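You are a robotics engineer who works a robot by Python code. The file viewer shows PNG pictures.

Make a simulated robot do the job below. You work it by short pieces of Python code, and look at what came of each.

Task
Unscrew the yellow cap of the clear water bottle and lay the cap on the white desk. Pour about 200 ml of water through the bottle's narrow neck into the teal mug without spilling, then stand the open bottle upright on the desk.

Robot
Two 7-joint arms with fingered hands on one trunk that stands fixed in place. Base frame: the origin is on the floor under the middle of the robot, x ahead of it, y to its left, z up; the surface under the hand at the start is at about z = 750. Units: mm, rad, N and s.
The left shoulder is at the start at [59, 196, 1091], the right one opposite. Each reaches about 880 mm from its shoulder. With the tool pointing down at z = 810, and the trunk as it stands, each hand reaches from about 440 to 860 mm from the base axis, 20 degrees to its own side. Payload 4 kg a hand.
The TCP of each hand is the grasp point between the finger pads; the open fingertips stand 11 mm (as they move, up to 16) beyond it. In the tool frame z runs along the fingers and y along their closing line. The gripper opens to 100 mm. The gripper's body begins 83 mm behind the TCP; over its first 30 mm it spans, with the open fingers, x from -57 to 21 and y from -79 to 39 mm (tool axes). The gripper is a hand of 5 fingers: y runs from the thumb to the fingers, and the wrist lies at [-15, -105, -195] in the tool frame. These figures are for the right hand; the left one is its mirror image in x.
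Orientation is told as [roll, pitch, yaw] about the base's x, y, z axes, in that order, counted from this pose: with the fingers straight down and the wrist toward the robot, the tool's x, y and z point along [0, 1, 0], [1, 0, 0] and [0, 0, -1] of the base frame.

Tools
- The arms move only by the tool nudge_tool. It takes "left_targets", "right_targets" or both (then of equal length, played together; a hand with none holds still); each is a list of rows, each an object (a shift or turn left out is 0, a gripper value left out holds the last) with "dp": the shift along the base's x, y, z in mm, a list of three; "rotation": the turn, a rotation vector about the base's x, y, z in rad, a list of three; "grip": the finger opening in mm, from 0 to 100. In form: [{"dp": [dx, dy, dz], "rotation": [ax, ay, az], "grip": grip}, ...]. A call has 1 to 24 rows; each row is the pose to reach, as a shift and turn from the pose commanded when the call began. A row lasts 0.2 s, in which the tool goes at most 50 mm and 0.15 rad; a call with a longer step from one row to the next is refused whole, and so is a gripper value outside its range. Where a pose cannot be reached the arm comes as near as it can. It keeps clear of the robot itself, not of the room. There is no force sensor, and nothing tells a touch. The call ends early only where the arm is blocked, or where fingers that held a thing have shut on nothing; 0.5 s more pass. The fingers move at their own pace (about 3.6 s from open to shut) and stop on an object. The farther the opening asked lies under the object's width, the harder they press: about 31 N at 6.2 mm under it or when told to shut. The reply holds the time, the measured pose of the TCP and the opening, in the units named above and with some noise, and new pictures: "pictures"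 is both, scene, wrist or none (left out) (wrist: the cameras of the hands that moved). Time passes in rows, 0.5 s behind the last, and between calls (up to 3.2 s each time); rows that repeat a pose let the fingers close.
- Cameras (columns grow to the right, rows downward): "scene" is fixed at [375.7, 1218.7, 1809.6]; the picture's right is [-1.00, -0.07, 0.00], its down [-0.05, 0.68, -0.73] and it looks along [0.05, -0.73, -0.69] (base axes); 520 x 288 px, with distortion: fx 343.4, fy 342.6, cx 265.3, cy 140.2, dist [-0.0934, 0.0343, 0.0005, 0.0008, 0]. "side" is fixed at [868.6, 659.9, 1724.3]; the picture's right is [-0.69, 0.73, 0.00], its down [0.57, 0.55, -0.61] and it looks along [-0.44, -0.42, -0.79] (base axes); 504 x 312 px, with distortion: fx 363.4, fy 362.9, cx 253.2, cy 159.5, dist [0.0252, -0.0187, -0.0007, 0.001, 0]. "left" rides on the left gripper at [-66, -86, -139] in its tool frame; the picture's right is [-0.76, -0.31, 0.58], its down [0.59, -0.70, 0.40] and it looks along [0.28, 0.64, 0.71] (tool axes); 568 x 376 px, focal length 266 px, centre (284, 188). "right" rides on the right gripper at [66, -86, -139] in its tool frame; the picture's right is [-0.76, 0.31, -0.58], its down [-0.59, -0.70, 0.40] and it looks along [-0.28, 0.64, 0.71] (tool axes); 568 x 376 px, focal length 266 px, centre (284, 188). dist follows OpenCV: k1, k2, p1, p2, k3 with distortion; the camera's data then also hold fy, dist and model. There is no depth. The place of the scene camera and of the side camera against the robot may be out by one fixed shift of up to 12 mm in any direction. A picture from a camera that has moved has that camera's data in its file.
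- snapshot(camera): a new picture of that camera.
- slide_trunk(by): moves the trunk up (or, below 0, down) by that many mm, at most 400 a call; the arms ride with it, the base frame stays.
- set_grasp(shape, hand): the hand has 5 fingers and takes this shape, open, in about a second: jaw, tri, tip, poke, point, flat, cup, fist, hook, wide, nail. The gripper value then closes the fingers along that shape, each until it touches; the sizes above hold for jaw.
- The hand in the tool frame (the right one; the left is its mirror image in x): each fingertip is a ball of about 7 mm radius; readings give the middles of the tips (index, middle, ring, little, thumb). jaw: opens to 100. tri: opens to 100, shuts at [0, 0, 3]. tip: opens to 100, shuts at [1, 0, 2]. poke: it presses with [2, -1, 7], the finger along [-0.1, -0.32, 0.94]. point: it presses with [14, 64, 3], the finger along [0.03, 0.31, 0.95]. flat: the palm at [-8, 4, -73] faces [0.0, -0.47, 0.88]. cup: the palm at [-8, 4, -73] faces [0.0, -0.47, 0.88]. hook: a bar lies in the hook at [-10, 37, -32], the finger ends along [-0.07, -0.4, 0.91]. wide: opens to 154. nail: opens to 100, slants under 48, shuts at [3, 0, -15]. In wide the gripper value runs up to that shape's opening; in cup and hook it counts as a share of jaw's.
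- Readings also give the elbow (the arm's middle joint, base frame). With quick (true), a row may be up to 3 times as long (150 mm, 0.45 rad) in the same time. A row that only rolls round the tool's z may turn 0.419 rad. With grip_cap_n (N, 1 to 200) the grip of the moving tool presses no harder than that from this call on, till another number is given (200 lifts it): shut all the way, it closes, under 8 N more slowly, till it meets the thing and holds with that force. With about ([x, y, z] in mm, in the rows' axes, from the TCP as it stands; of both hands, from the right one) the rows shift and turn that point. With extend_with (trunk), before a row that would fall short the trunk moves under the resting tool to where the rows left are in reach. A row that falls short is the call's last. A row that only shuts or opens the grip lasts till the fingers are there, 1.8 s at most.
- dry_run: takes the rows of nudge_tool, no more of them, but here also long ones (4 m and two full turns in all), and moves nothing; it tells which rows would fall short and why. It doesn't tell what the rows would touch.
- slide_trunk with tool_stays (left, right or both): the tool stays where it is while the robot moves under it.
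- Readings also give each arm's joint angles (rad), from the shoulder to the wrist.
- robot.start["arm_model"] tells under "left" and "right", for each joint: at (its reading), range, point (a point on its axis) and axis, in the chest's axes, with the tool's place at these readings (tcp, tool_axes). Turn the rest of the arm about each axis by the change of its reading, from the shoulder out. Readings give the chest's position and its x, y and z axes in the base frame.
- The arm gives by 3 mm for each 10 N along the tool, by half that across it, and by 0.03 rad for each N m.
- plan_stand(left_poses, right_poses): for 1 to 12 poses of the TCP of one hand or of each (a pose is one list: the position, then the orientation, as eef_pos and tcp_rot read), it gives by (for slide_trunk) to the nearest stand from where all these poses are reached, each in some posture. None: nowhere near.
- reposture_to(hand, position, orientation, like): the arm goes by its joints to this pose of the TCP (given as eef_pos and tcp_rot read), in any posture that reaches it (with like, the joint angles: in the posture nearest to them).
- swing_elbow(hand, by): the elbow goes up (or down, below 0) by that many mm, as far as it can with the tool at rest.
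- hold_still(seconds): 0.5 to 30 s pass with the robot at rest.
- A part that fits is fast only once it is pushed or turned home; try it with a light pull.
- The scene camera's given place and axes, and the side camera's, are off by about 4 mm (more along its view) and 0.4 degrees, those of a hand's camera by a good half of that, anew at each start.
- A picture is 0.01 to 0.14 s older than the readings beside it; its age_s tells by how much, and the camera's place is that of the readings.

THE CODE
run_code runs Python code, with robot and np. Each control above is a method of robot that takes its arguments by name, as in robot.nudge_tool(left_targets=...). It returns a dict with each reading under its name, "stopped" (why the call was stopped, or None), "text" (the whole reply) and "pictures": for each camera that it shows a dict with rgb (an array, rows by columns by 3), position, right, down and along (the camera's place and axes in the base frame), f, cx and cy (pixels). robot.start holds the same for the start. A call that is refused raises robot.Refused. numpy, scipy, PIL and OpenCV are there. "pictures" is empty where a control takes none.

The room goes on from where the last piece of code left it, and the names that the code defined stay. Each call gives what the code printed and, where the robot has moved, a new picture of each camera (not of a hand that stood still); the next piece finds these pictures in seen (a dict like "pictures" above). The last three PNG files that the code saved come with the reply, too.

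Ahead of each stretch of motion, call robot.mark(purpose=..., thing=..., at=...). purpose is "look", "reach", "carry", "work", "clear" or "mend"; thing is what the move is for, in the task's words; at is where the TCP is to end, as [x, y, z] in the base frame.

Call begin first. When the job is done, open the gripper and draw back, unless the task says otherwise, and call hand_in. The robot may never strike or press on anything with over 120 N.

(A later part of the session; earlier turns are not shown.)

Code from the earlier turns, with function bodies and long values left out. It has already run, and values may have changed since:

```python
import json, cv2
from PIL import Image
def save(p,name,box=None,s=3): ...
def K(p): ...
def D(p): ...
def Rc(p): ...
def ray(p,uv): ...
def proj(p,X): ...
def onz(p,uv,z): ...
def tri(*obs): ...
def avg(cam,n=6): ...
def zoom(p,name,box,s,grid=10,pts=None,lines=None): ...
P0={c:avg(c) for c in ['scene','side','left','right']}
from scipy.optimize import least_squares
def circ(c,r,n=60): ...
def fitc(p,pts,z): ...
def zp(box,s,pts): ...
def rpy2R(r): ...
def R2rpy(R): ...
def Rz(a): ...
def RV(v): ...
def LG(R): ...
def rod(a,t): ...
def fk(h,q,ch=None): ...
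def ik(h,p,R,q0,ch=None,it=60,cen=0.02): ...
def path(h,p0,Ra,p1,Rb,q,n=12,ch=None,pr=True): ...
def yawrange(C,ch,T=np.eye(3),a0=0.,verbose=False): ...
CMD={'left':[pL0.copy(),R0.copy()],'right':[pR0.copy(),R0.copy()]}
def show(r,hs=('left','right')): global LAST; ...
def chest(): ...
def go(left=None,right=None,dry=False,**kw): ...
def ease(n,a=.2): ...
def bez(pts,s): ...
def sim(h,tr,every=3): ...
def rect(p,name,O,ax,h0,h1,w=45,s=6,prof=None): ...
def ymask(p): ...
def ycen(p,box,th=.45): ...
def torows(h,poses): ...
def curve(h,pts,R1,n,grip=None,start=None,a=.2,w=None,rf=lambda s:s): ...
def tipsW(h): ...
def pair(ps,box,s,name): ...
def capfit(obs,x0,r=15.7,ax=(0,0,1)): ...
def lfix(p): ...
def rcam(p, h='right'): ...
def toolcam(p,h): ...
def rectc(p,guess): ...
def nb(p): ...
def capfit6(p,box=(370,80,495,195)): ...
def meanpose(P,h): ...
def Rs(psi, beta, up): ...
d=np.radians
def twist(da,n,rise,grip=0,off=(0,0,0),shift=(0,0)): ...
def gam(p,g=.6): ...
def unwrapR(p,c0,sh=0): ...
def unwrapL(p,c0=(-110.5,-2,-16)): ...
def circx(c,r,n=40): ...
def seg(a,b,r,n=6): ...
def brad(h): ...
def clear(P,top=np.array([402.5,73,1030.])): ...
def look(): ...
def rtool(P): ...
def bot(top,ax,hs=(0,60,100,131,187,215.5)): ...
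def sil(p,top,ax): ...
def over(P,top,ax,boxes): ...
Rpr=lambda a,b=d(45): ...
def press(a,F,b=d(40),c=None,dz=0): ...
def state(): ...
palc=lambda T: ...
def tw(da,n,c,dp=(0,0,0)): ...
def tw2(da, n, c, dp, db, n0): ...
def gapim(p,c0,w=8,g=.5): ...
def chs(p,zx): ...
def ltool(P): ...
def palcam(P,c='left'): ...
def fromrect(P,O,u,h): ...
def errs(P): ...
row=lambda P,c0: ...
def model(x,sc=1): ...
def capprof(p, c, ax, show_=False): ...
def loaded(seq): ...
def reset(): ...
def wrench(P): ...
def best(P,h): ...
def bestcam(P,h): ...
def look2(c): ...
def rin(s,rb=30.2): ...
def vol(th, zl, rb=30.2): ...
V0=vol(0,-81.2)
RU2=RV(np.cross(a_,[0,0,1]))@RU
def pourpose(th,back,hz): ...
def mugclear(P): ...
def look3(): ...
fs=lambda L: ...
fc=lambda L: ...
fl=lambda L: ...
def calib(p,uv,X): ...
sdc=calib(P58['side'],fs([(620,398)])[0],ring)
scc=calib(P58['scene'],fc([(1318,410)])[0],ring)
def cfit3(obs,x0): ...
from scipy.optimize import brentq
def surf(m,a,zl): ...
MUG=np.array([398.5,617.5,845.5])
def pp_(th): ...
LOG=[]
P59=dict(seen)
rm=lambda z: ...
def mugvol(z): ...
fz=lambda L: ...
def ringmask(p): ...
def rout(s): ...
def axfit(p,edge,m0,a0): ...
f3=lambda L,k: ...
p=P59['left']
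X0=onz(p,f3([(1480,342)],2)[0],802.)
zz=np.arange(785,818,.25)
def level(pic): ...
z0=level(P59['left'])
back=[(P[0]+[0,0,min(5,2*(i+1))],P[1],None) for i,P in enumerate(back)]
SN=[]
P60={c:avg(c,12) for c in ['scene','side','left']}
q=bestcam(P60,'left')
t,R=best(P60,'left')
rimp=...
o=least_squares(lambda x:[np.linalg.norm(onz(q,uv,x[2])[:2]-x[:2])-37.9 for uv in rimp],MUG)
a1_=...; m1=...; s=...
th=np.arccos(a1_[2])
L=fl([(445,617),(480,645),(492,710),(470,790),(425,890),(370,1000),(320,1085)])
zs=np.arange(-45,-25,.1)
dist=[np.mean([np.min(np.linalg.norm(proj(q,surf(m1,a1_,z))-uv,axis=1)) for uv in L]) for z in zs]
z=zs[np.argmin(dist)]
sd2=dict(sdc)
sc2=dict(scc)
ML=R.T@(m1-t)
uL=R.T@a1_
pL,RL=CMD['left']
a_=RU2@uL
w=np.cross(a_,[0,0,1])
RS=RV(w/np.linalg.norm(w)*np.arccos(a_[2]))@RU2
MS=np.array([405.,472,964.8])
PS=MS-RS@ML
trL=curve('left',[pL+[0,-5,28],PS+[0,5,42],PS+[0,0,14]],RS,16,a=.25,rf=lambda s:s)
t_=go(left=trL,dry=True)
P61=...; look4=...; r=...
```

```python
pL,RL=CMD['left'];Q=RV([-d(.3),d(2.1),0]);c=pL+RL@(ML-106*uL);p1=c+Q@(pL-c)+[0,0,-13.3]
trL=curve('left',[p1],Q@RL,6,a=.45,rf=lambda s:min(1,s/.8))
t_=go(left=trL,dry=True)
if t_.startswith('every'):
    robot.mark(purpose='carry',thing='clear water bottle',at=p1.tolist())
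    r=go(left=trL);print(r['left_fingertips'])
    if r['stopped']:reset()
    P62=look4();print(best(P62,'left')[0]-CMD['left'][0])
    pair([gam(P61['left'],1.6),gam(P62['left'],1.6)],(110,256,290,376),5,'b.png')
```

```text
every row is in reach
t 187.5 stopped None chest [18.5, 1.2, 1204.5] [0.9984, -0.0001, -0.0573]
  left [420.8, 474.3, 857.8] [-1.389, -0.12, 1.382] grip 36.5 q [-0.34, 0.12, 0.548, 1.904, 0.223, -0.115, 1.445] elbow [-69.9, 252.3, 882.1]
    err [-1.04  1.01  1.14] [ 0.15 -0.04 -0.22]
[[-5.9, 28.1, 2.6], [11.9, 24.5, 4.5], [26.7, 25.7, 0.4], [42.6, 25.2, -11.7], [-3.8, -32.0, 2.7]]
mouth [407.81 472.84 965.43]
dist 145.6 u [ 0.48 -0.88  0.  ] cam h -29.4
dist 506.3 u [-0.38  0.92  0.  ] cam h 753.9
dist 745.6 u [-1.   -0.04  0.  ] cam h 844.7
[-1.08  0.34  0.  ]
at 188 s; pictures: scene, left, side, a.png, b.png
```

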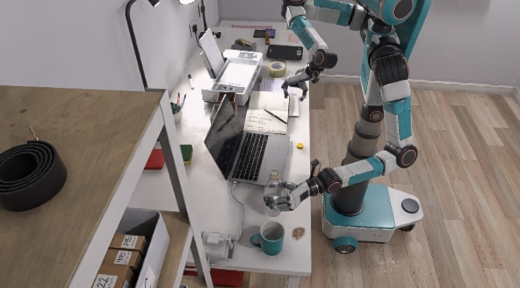

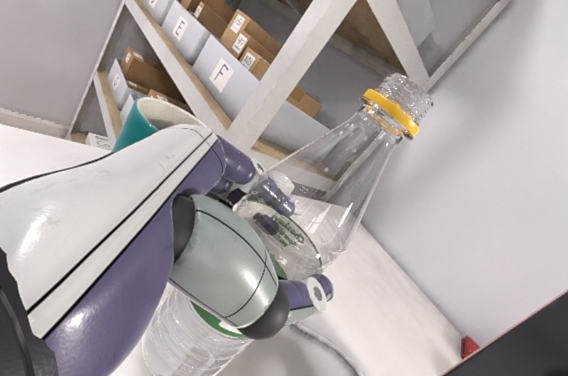

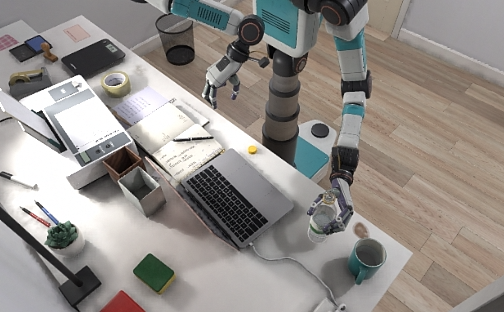

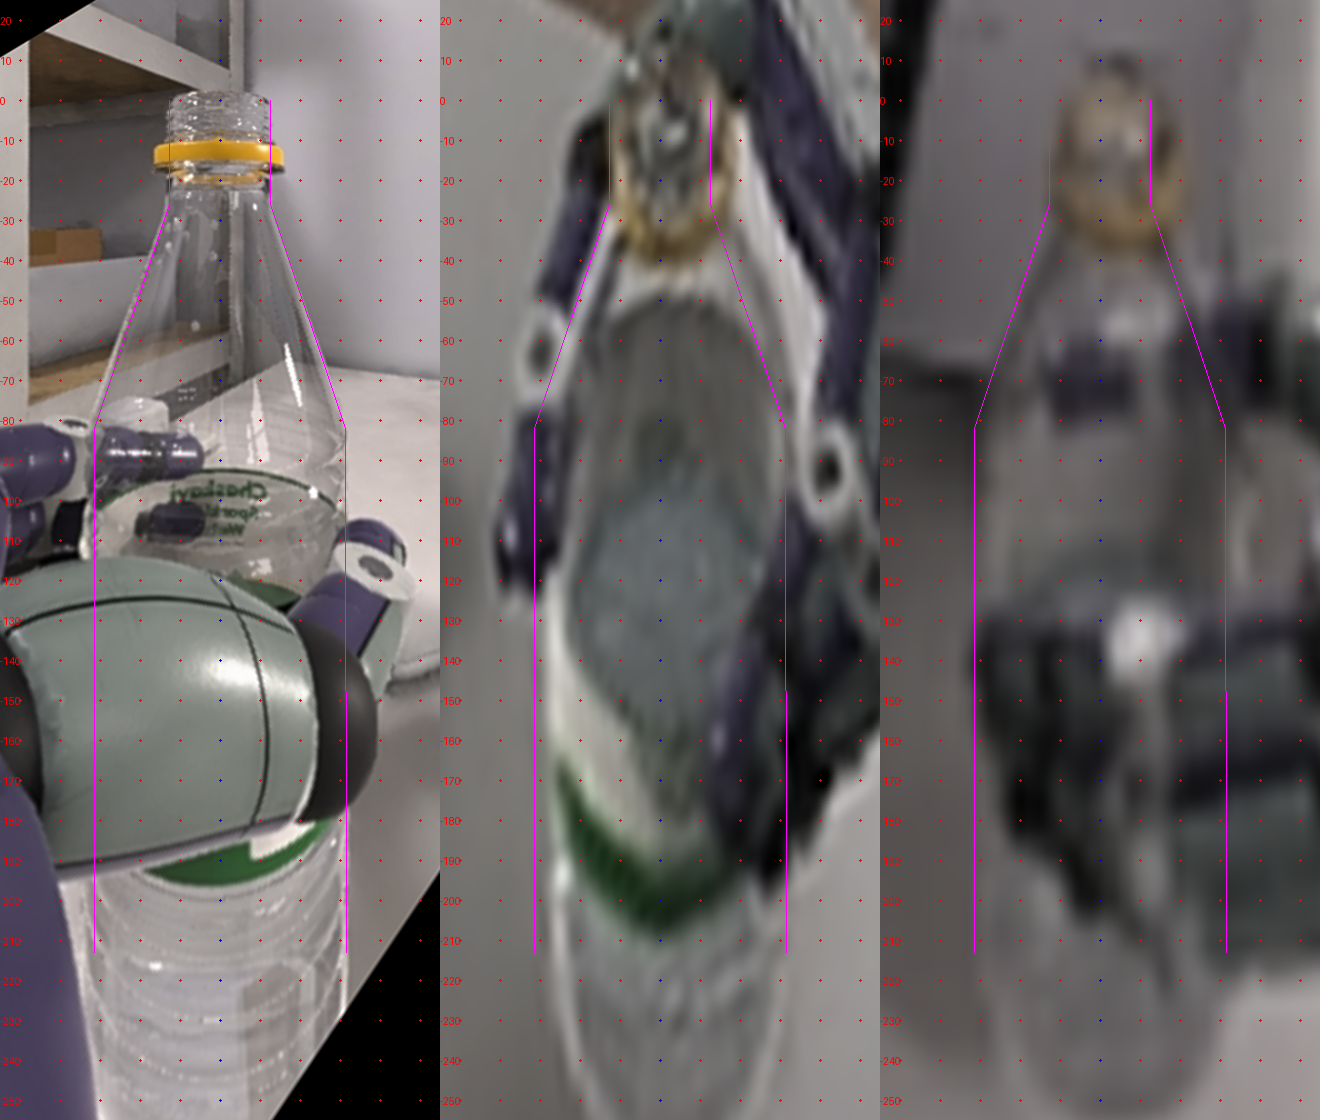

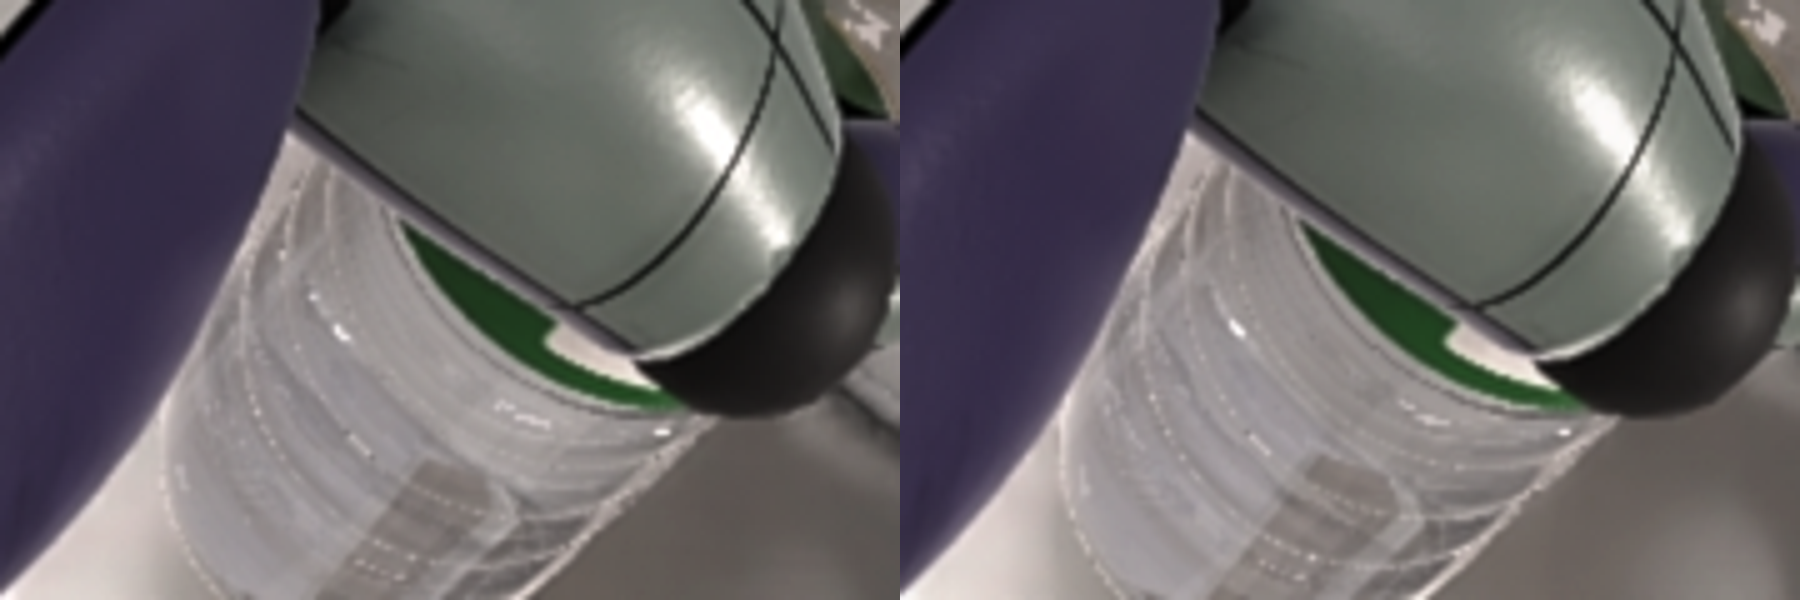

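```python
pL,RL=CMD['left'];p1=pL+[0,0,-1.6]
robot.mark(purpose='clear',thing='clear water bottle',at=p1.tolist())
r=go(left=[(pL+[0,0,-1],RL,None),(p1,RL,None),(p1,RL,100),(p1,RL,100)]);print(r['left_fingertips'])
if r['stopped']:reset()
P63=look4()
pair([gam(P62['side'],.9),gam(P63['side'],.9)],(290,170,395,290),7,'b.png')
```

```text
t 190.0 stopped None chest [18.4, 1.1, 1204.5] [0.9984, -0.0001, -0.0572]
  left [420.1, 473.1, 856.0] [-1.389, -0.12, 1.382] grip 98.9 q [-0.34, 0.122, 0.548, 1.899, 0.223, -0.112, 1.443] elbow [-69.1, 253.1, 880.5]
    err [-1.74 -0.19  0.94] [ 0.15 -0.04 -0.22]
[[-6.0, 54.9, 0.2], [11.1, 57.3, 3.6], [28.0, 57.3, 0.1], [42.5, 52.7, -20.2], [0.5, -58.2, 3.5]]
mouth [408.09 472.94 963.64]
dist 145.6 u [ 0.48 -0.88  0.  ] cam h -29.3
dist 506.0 u [-0.38  0.92  0.  ] cam h 755.7
dist 745.5 u [-1.   -0.04  0.  ] cam h 846.5
at 190 s; pictures: scene, left, side, a.png, b.png
```

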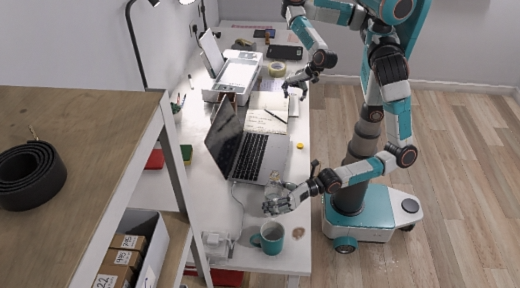

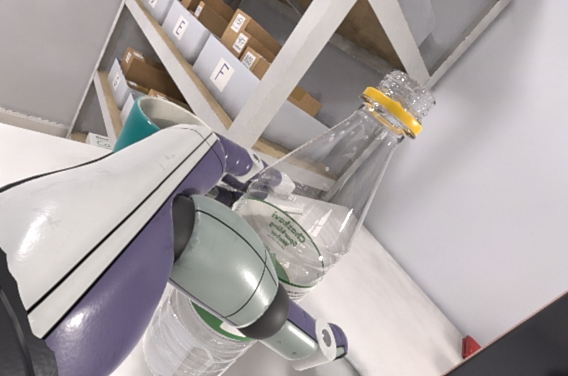

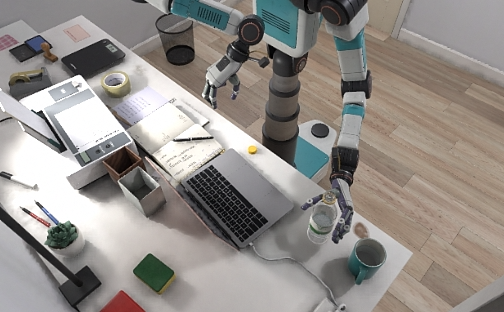

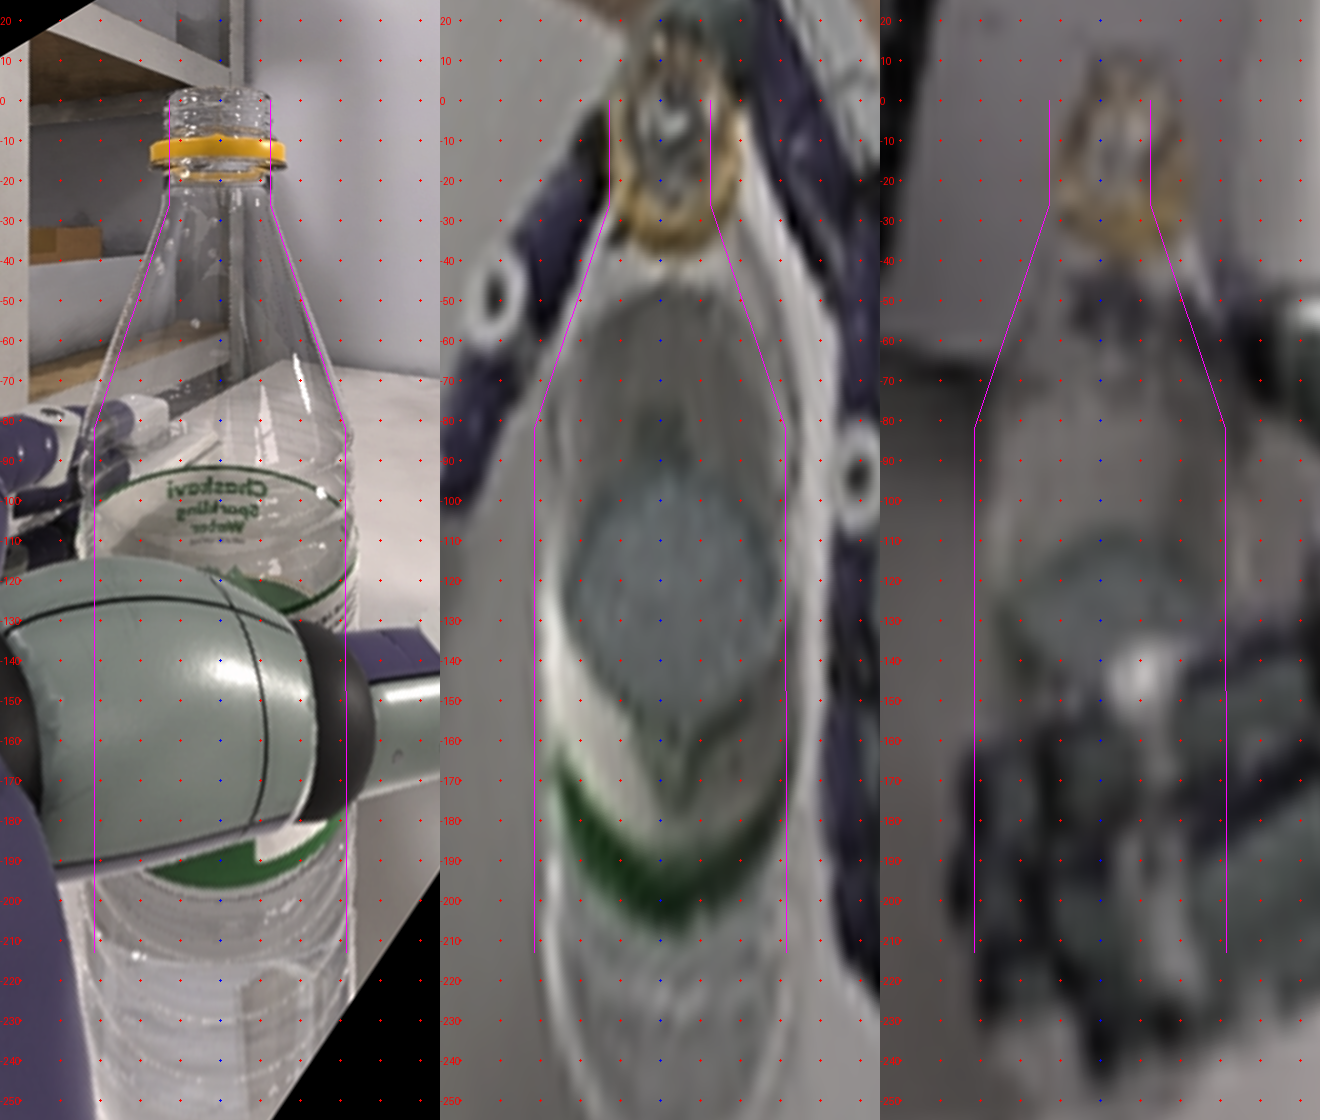

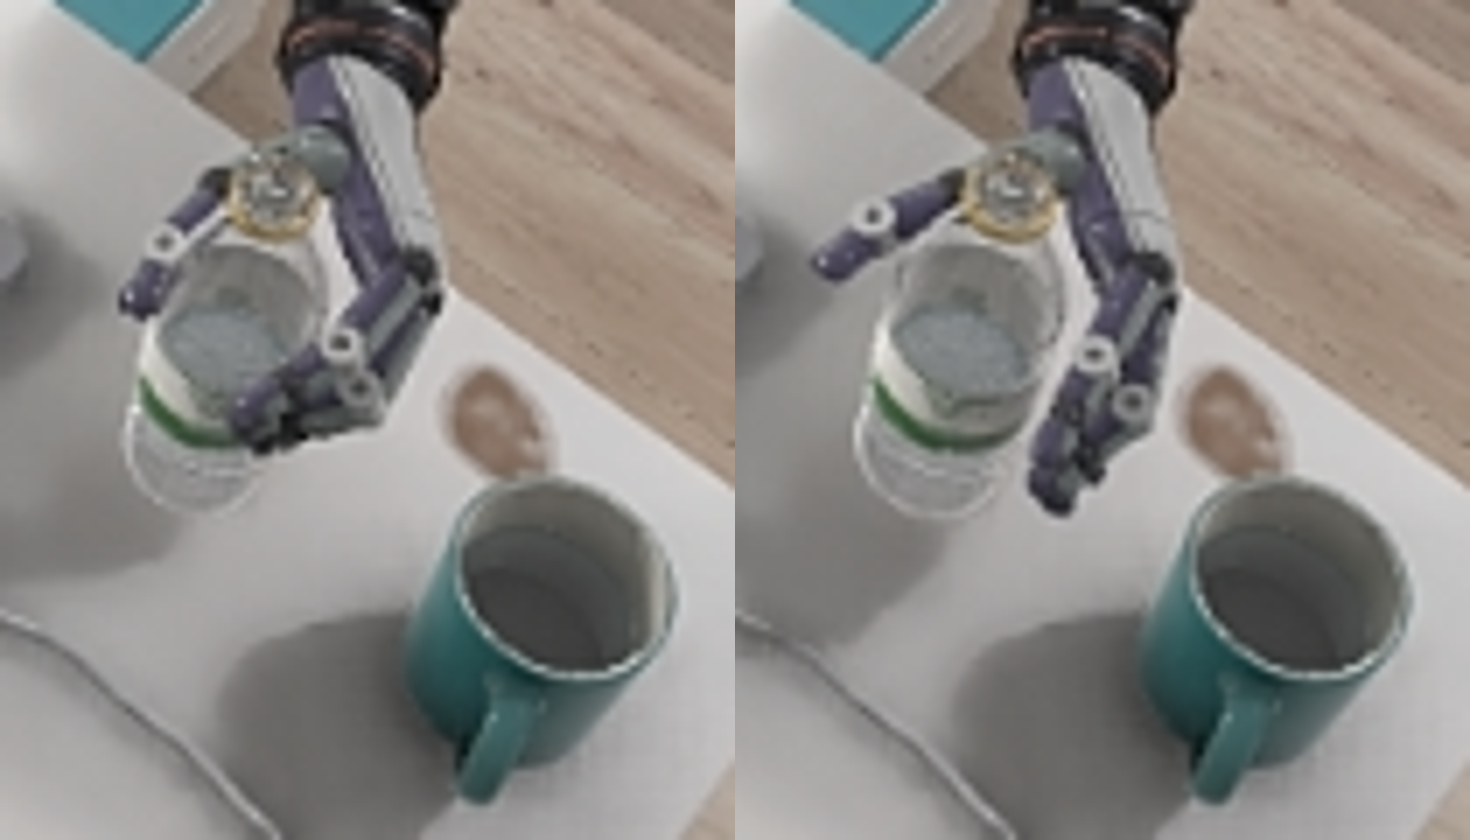

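```python
pL,RL=CMD['left'];z_=RL[:,2];end=pL-135*z_+[0,0,45]
trL=curve('left',[pL-85*z_,end],RL,10,grip=100,a=.35)
sim('left',trL);t_=go(left=trL,dry=True)
if t_.startswith('every'):
    robot.mark(purpose='clear',thing='clear water bottle',at=end.tolist())
    r=go(left=trL)
    P64={c:avg(c,12) for c in ['scene','side','left','right']}
    Image.fromarray(np.vstack([np.array(Image.fromarray(P['side']['rgb']).resize((1260,780),Image.BICUBIC)) for P in (P0,P64)])).save('a.png')
    pair([P0['scene'],P64['scene']],(160,15,330,288),5,'b.png')
    q=bestcam(P64,'left');A=np.array(rect(gam(q,1.2),None,[405.5,472.5,750],[0,0,1],-25,225,w=55,s=4))
    Image.fromarray(np.hstack([A,np.array(Image.fromarray(gam(q,1.2)['rgb']).resize((1511,1000),Image.BICUBIC))])).save('c.png')
```

```text
0 [419. 474. 856.] [-0.35  0.12  0.55  1.9   0.23 -0.11  1.44] 0.0 [-71. 252. 882.] [208. 405. 864.]
3 [371. 482. 869.] [-0.49  0.13  0.59  2.    0.29 -0.08  1.47] 0.0 [-117.  258.  902.] [161. 412. 877.]
6 [312. 491. 904.] [-0.69  0.14  0.68  2.13  0.38 -0.07  1.53] 0.0 [-174.  265.  941.] [101. 422. 912.]
9 [291. 495. 924.] [-0.77  0.15  0.73  2.19  0.43 -0.07  1.54] 0.0 [-195.  268.  960.] [ 80. 426. 932.]
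every row is in reach
t 192.5 stopped None chest [18.3, 1.1, 1204.5] [0.9984, -0.0001, -0.0572]
  left [290.4, 495.9, 924.4] [-1.387, -0.12, 1.382] grip 98.9 q [-0.778, 0.159, 0.728, 2.182, 0.414, -0.061, 1.562] elbow [-200.9, 270.2, 963.5]
    err [-0.41  1.    0.09] [ 0.17  0.08 -0.2 ]
dist 260.2 u [ 0.18 -0.98  0.  ] cam h 252.6
at 192 s; pictures: scene, left, side, a.png, b.png, c.png
```

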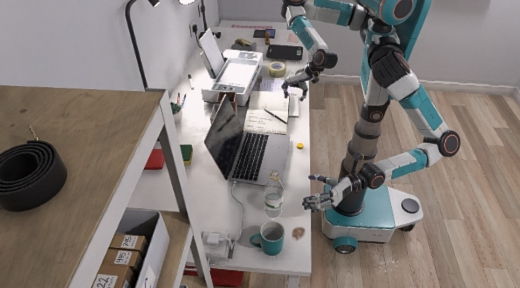

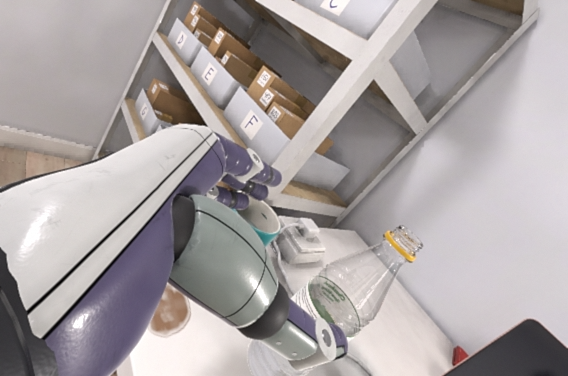

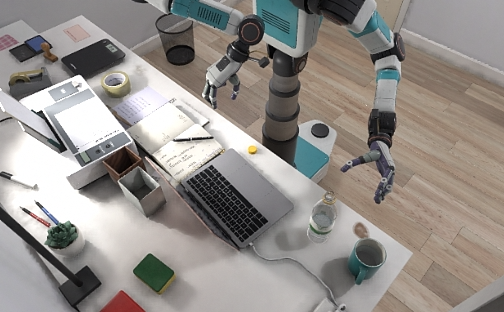

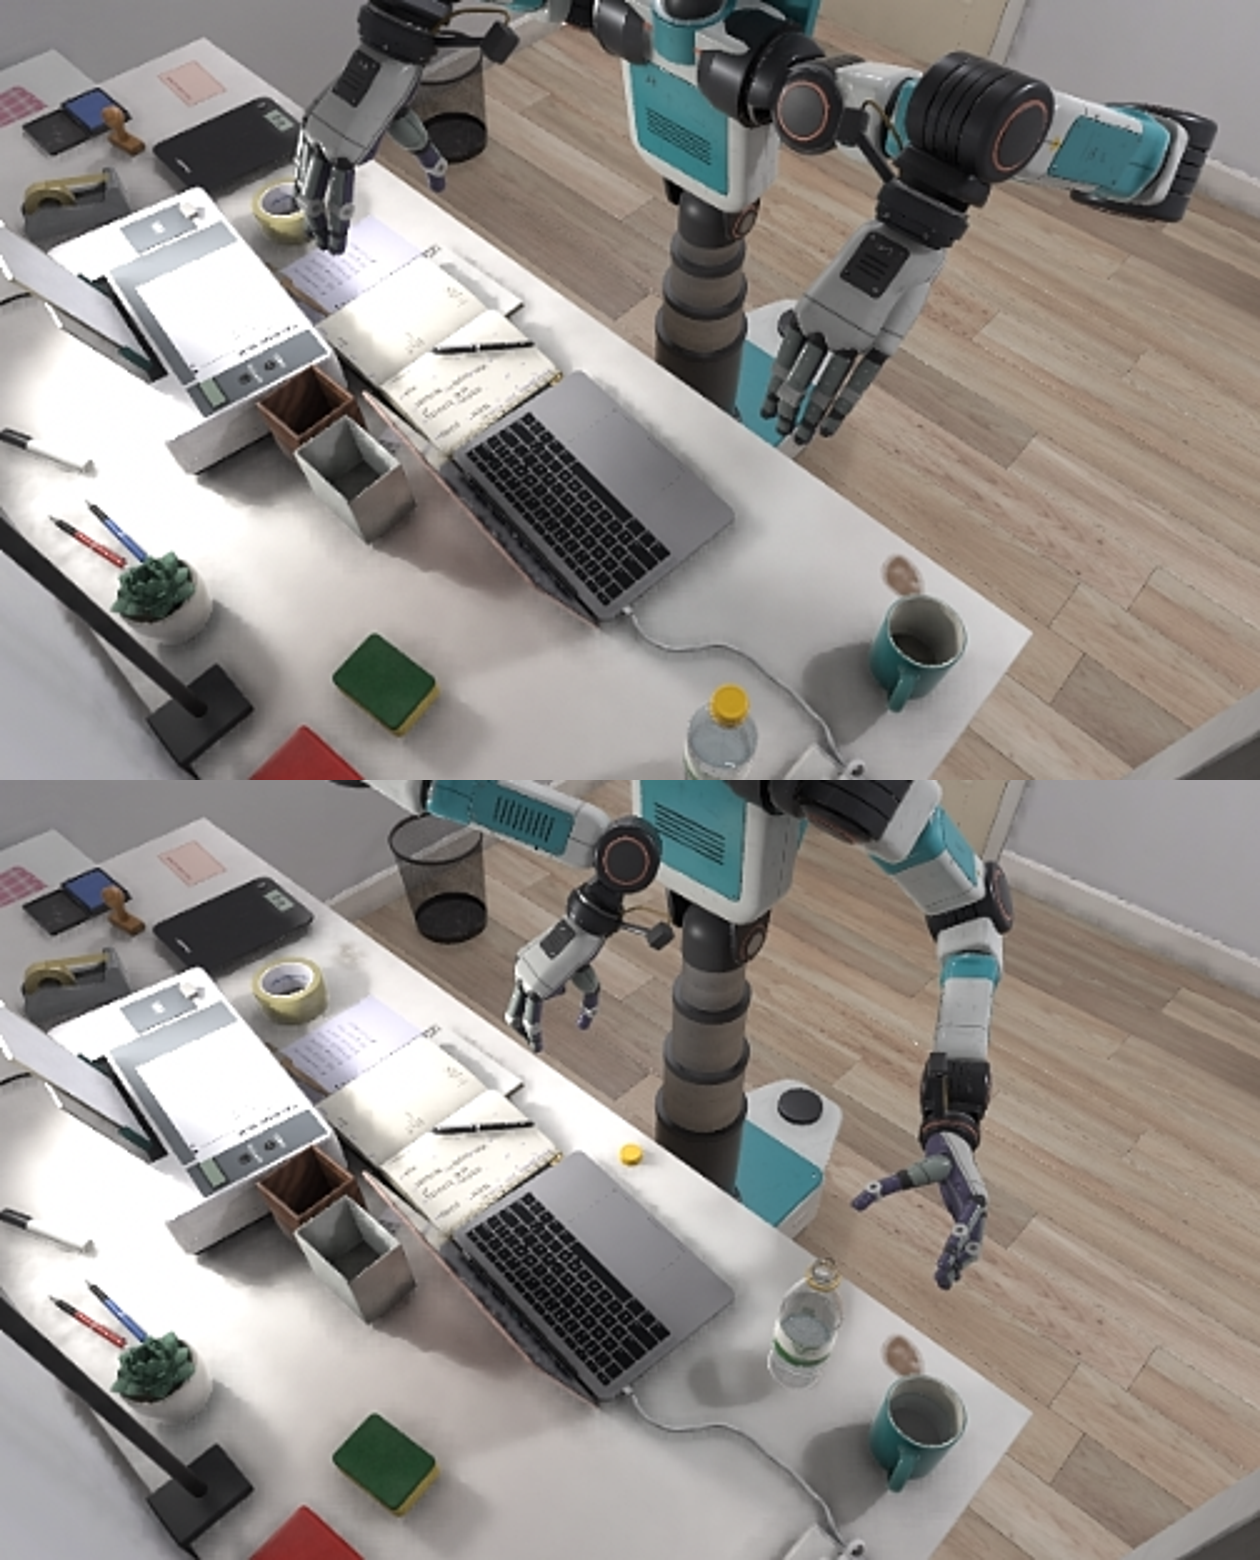

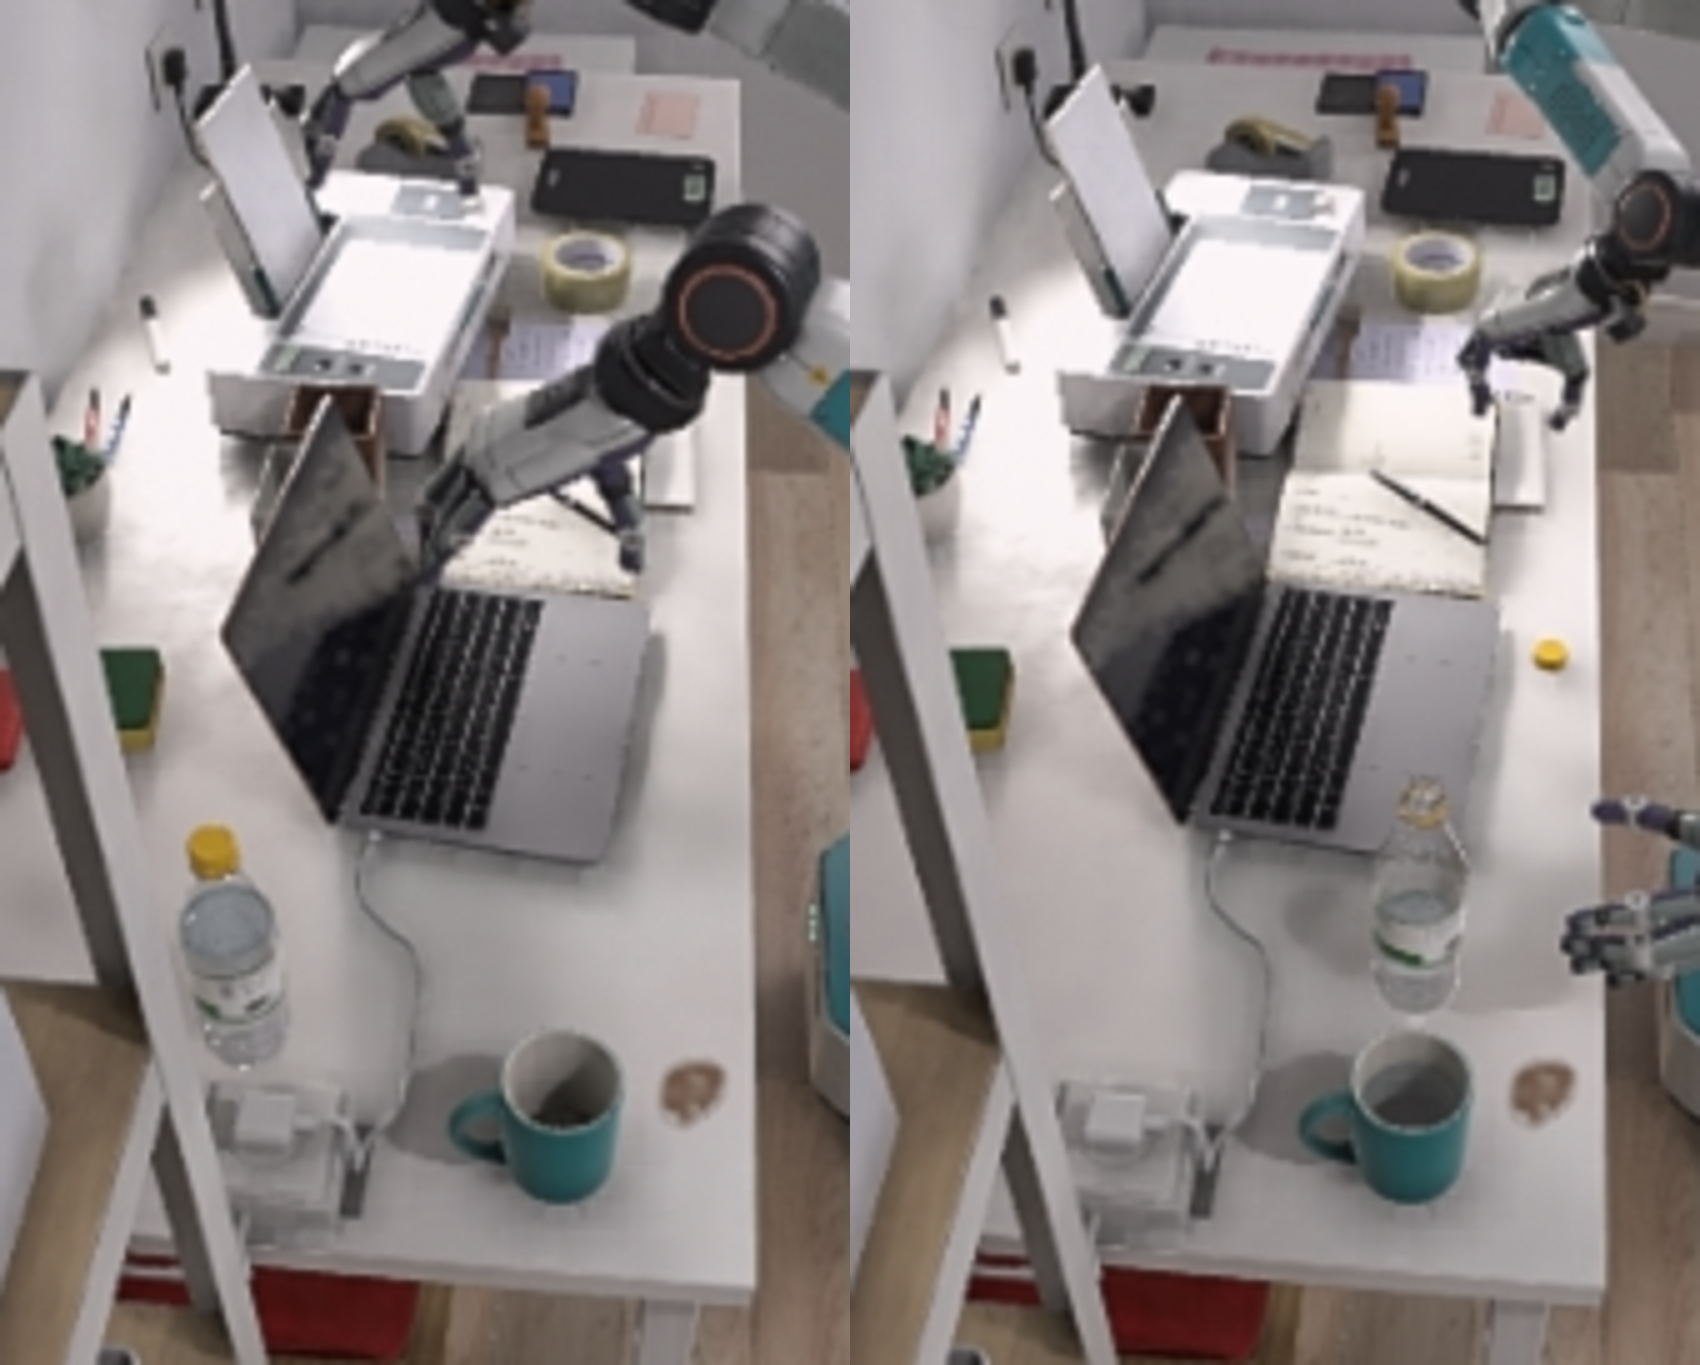

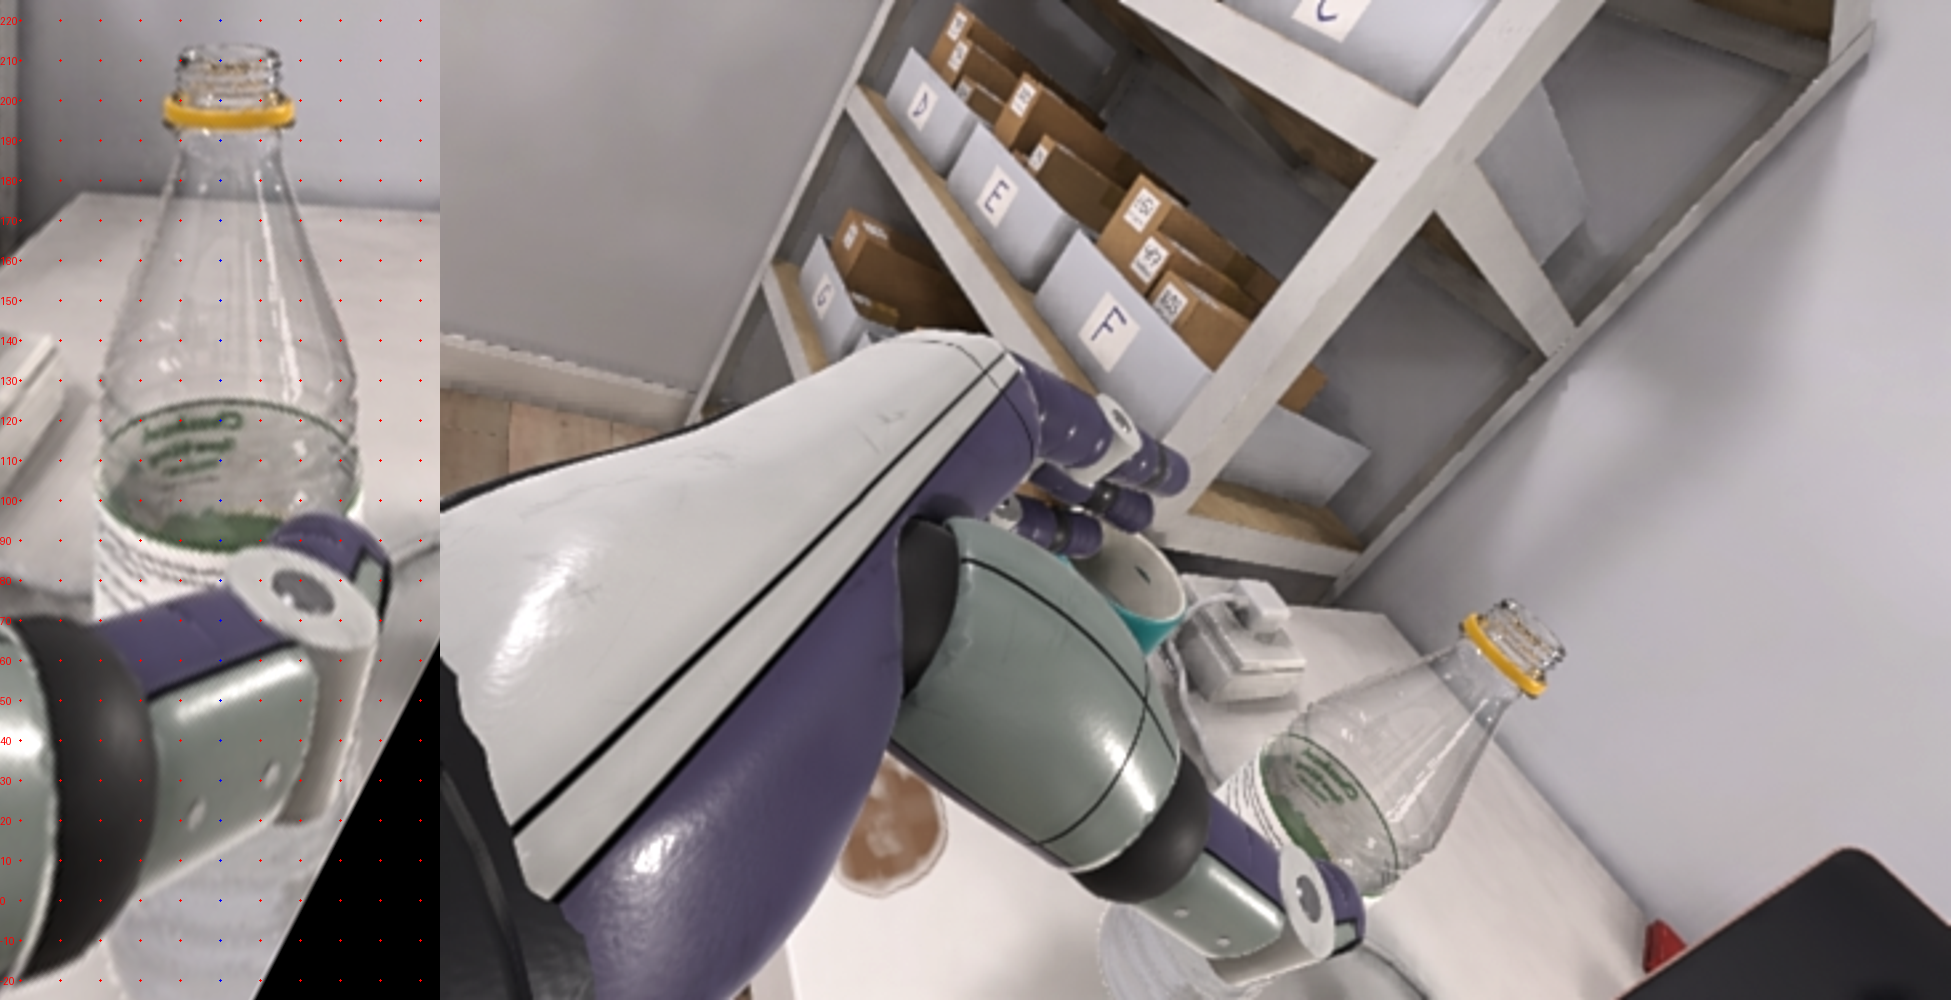

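Request:
hand_in()

```text
Handed in.
```

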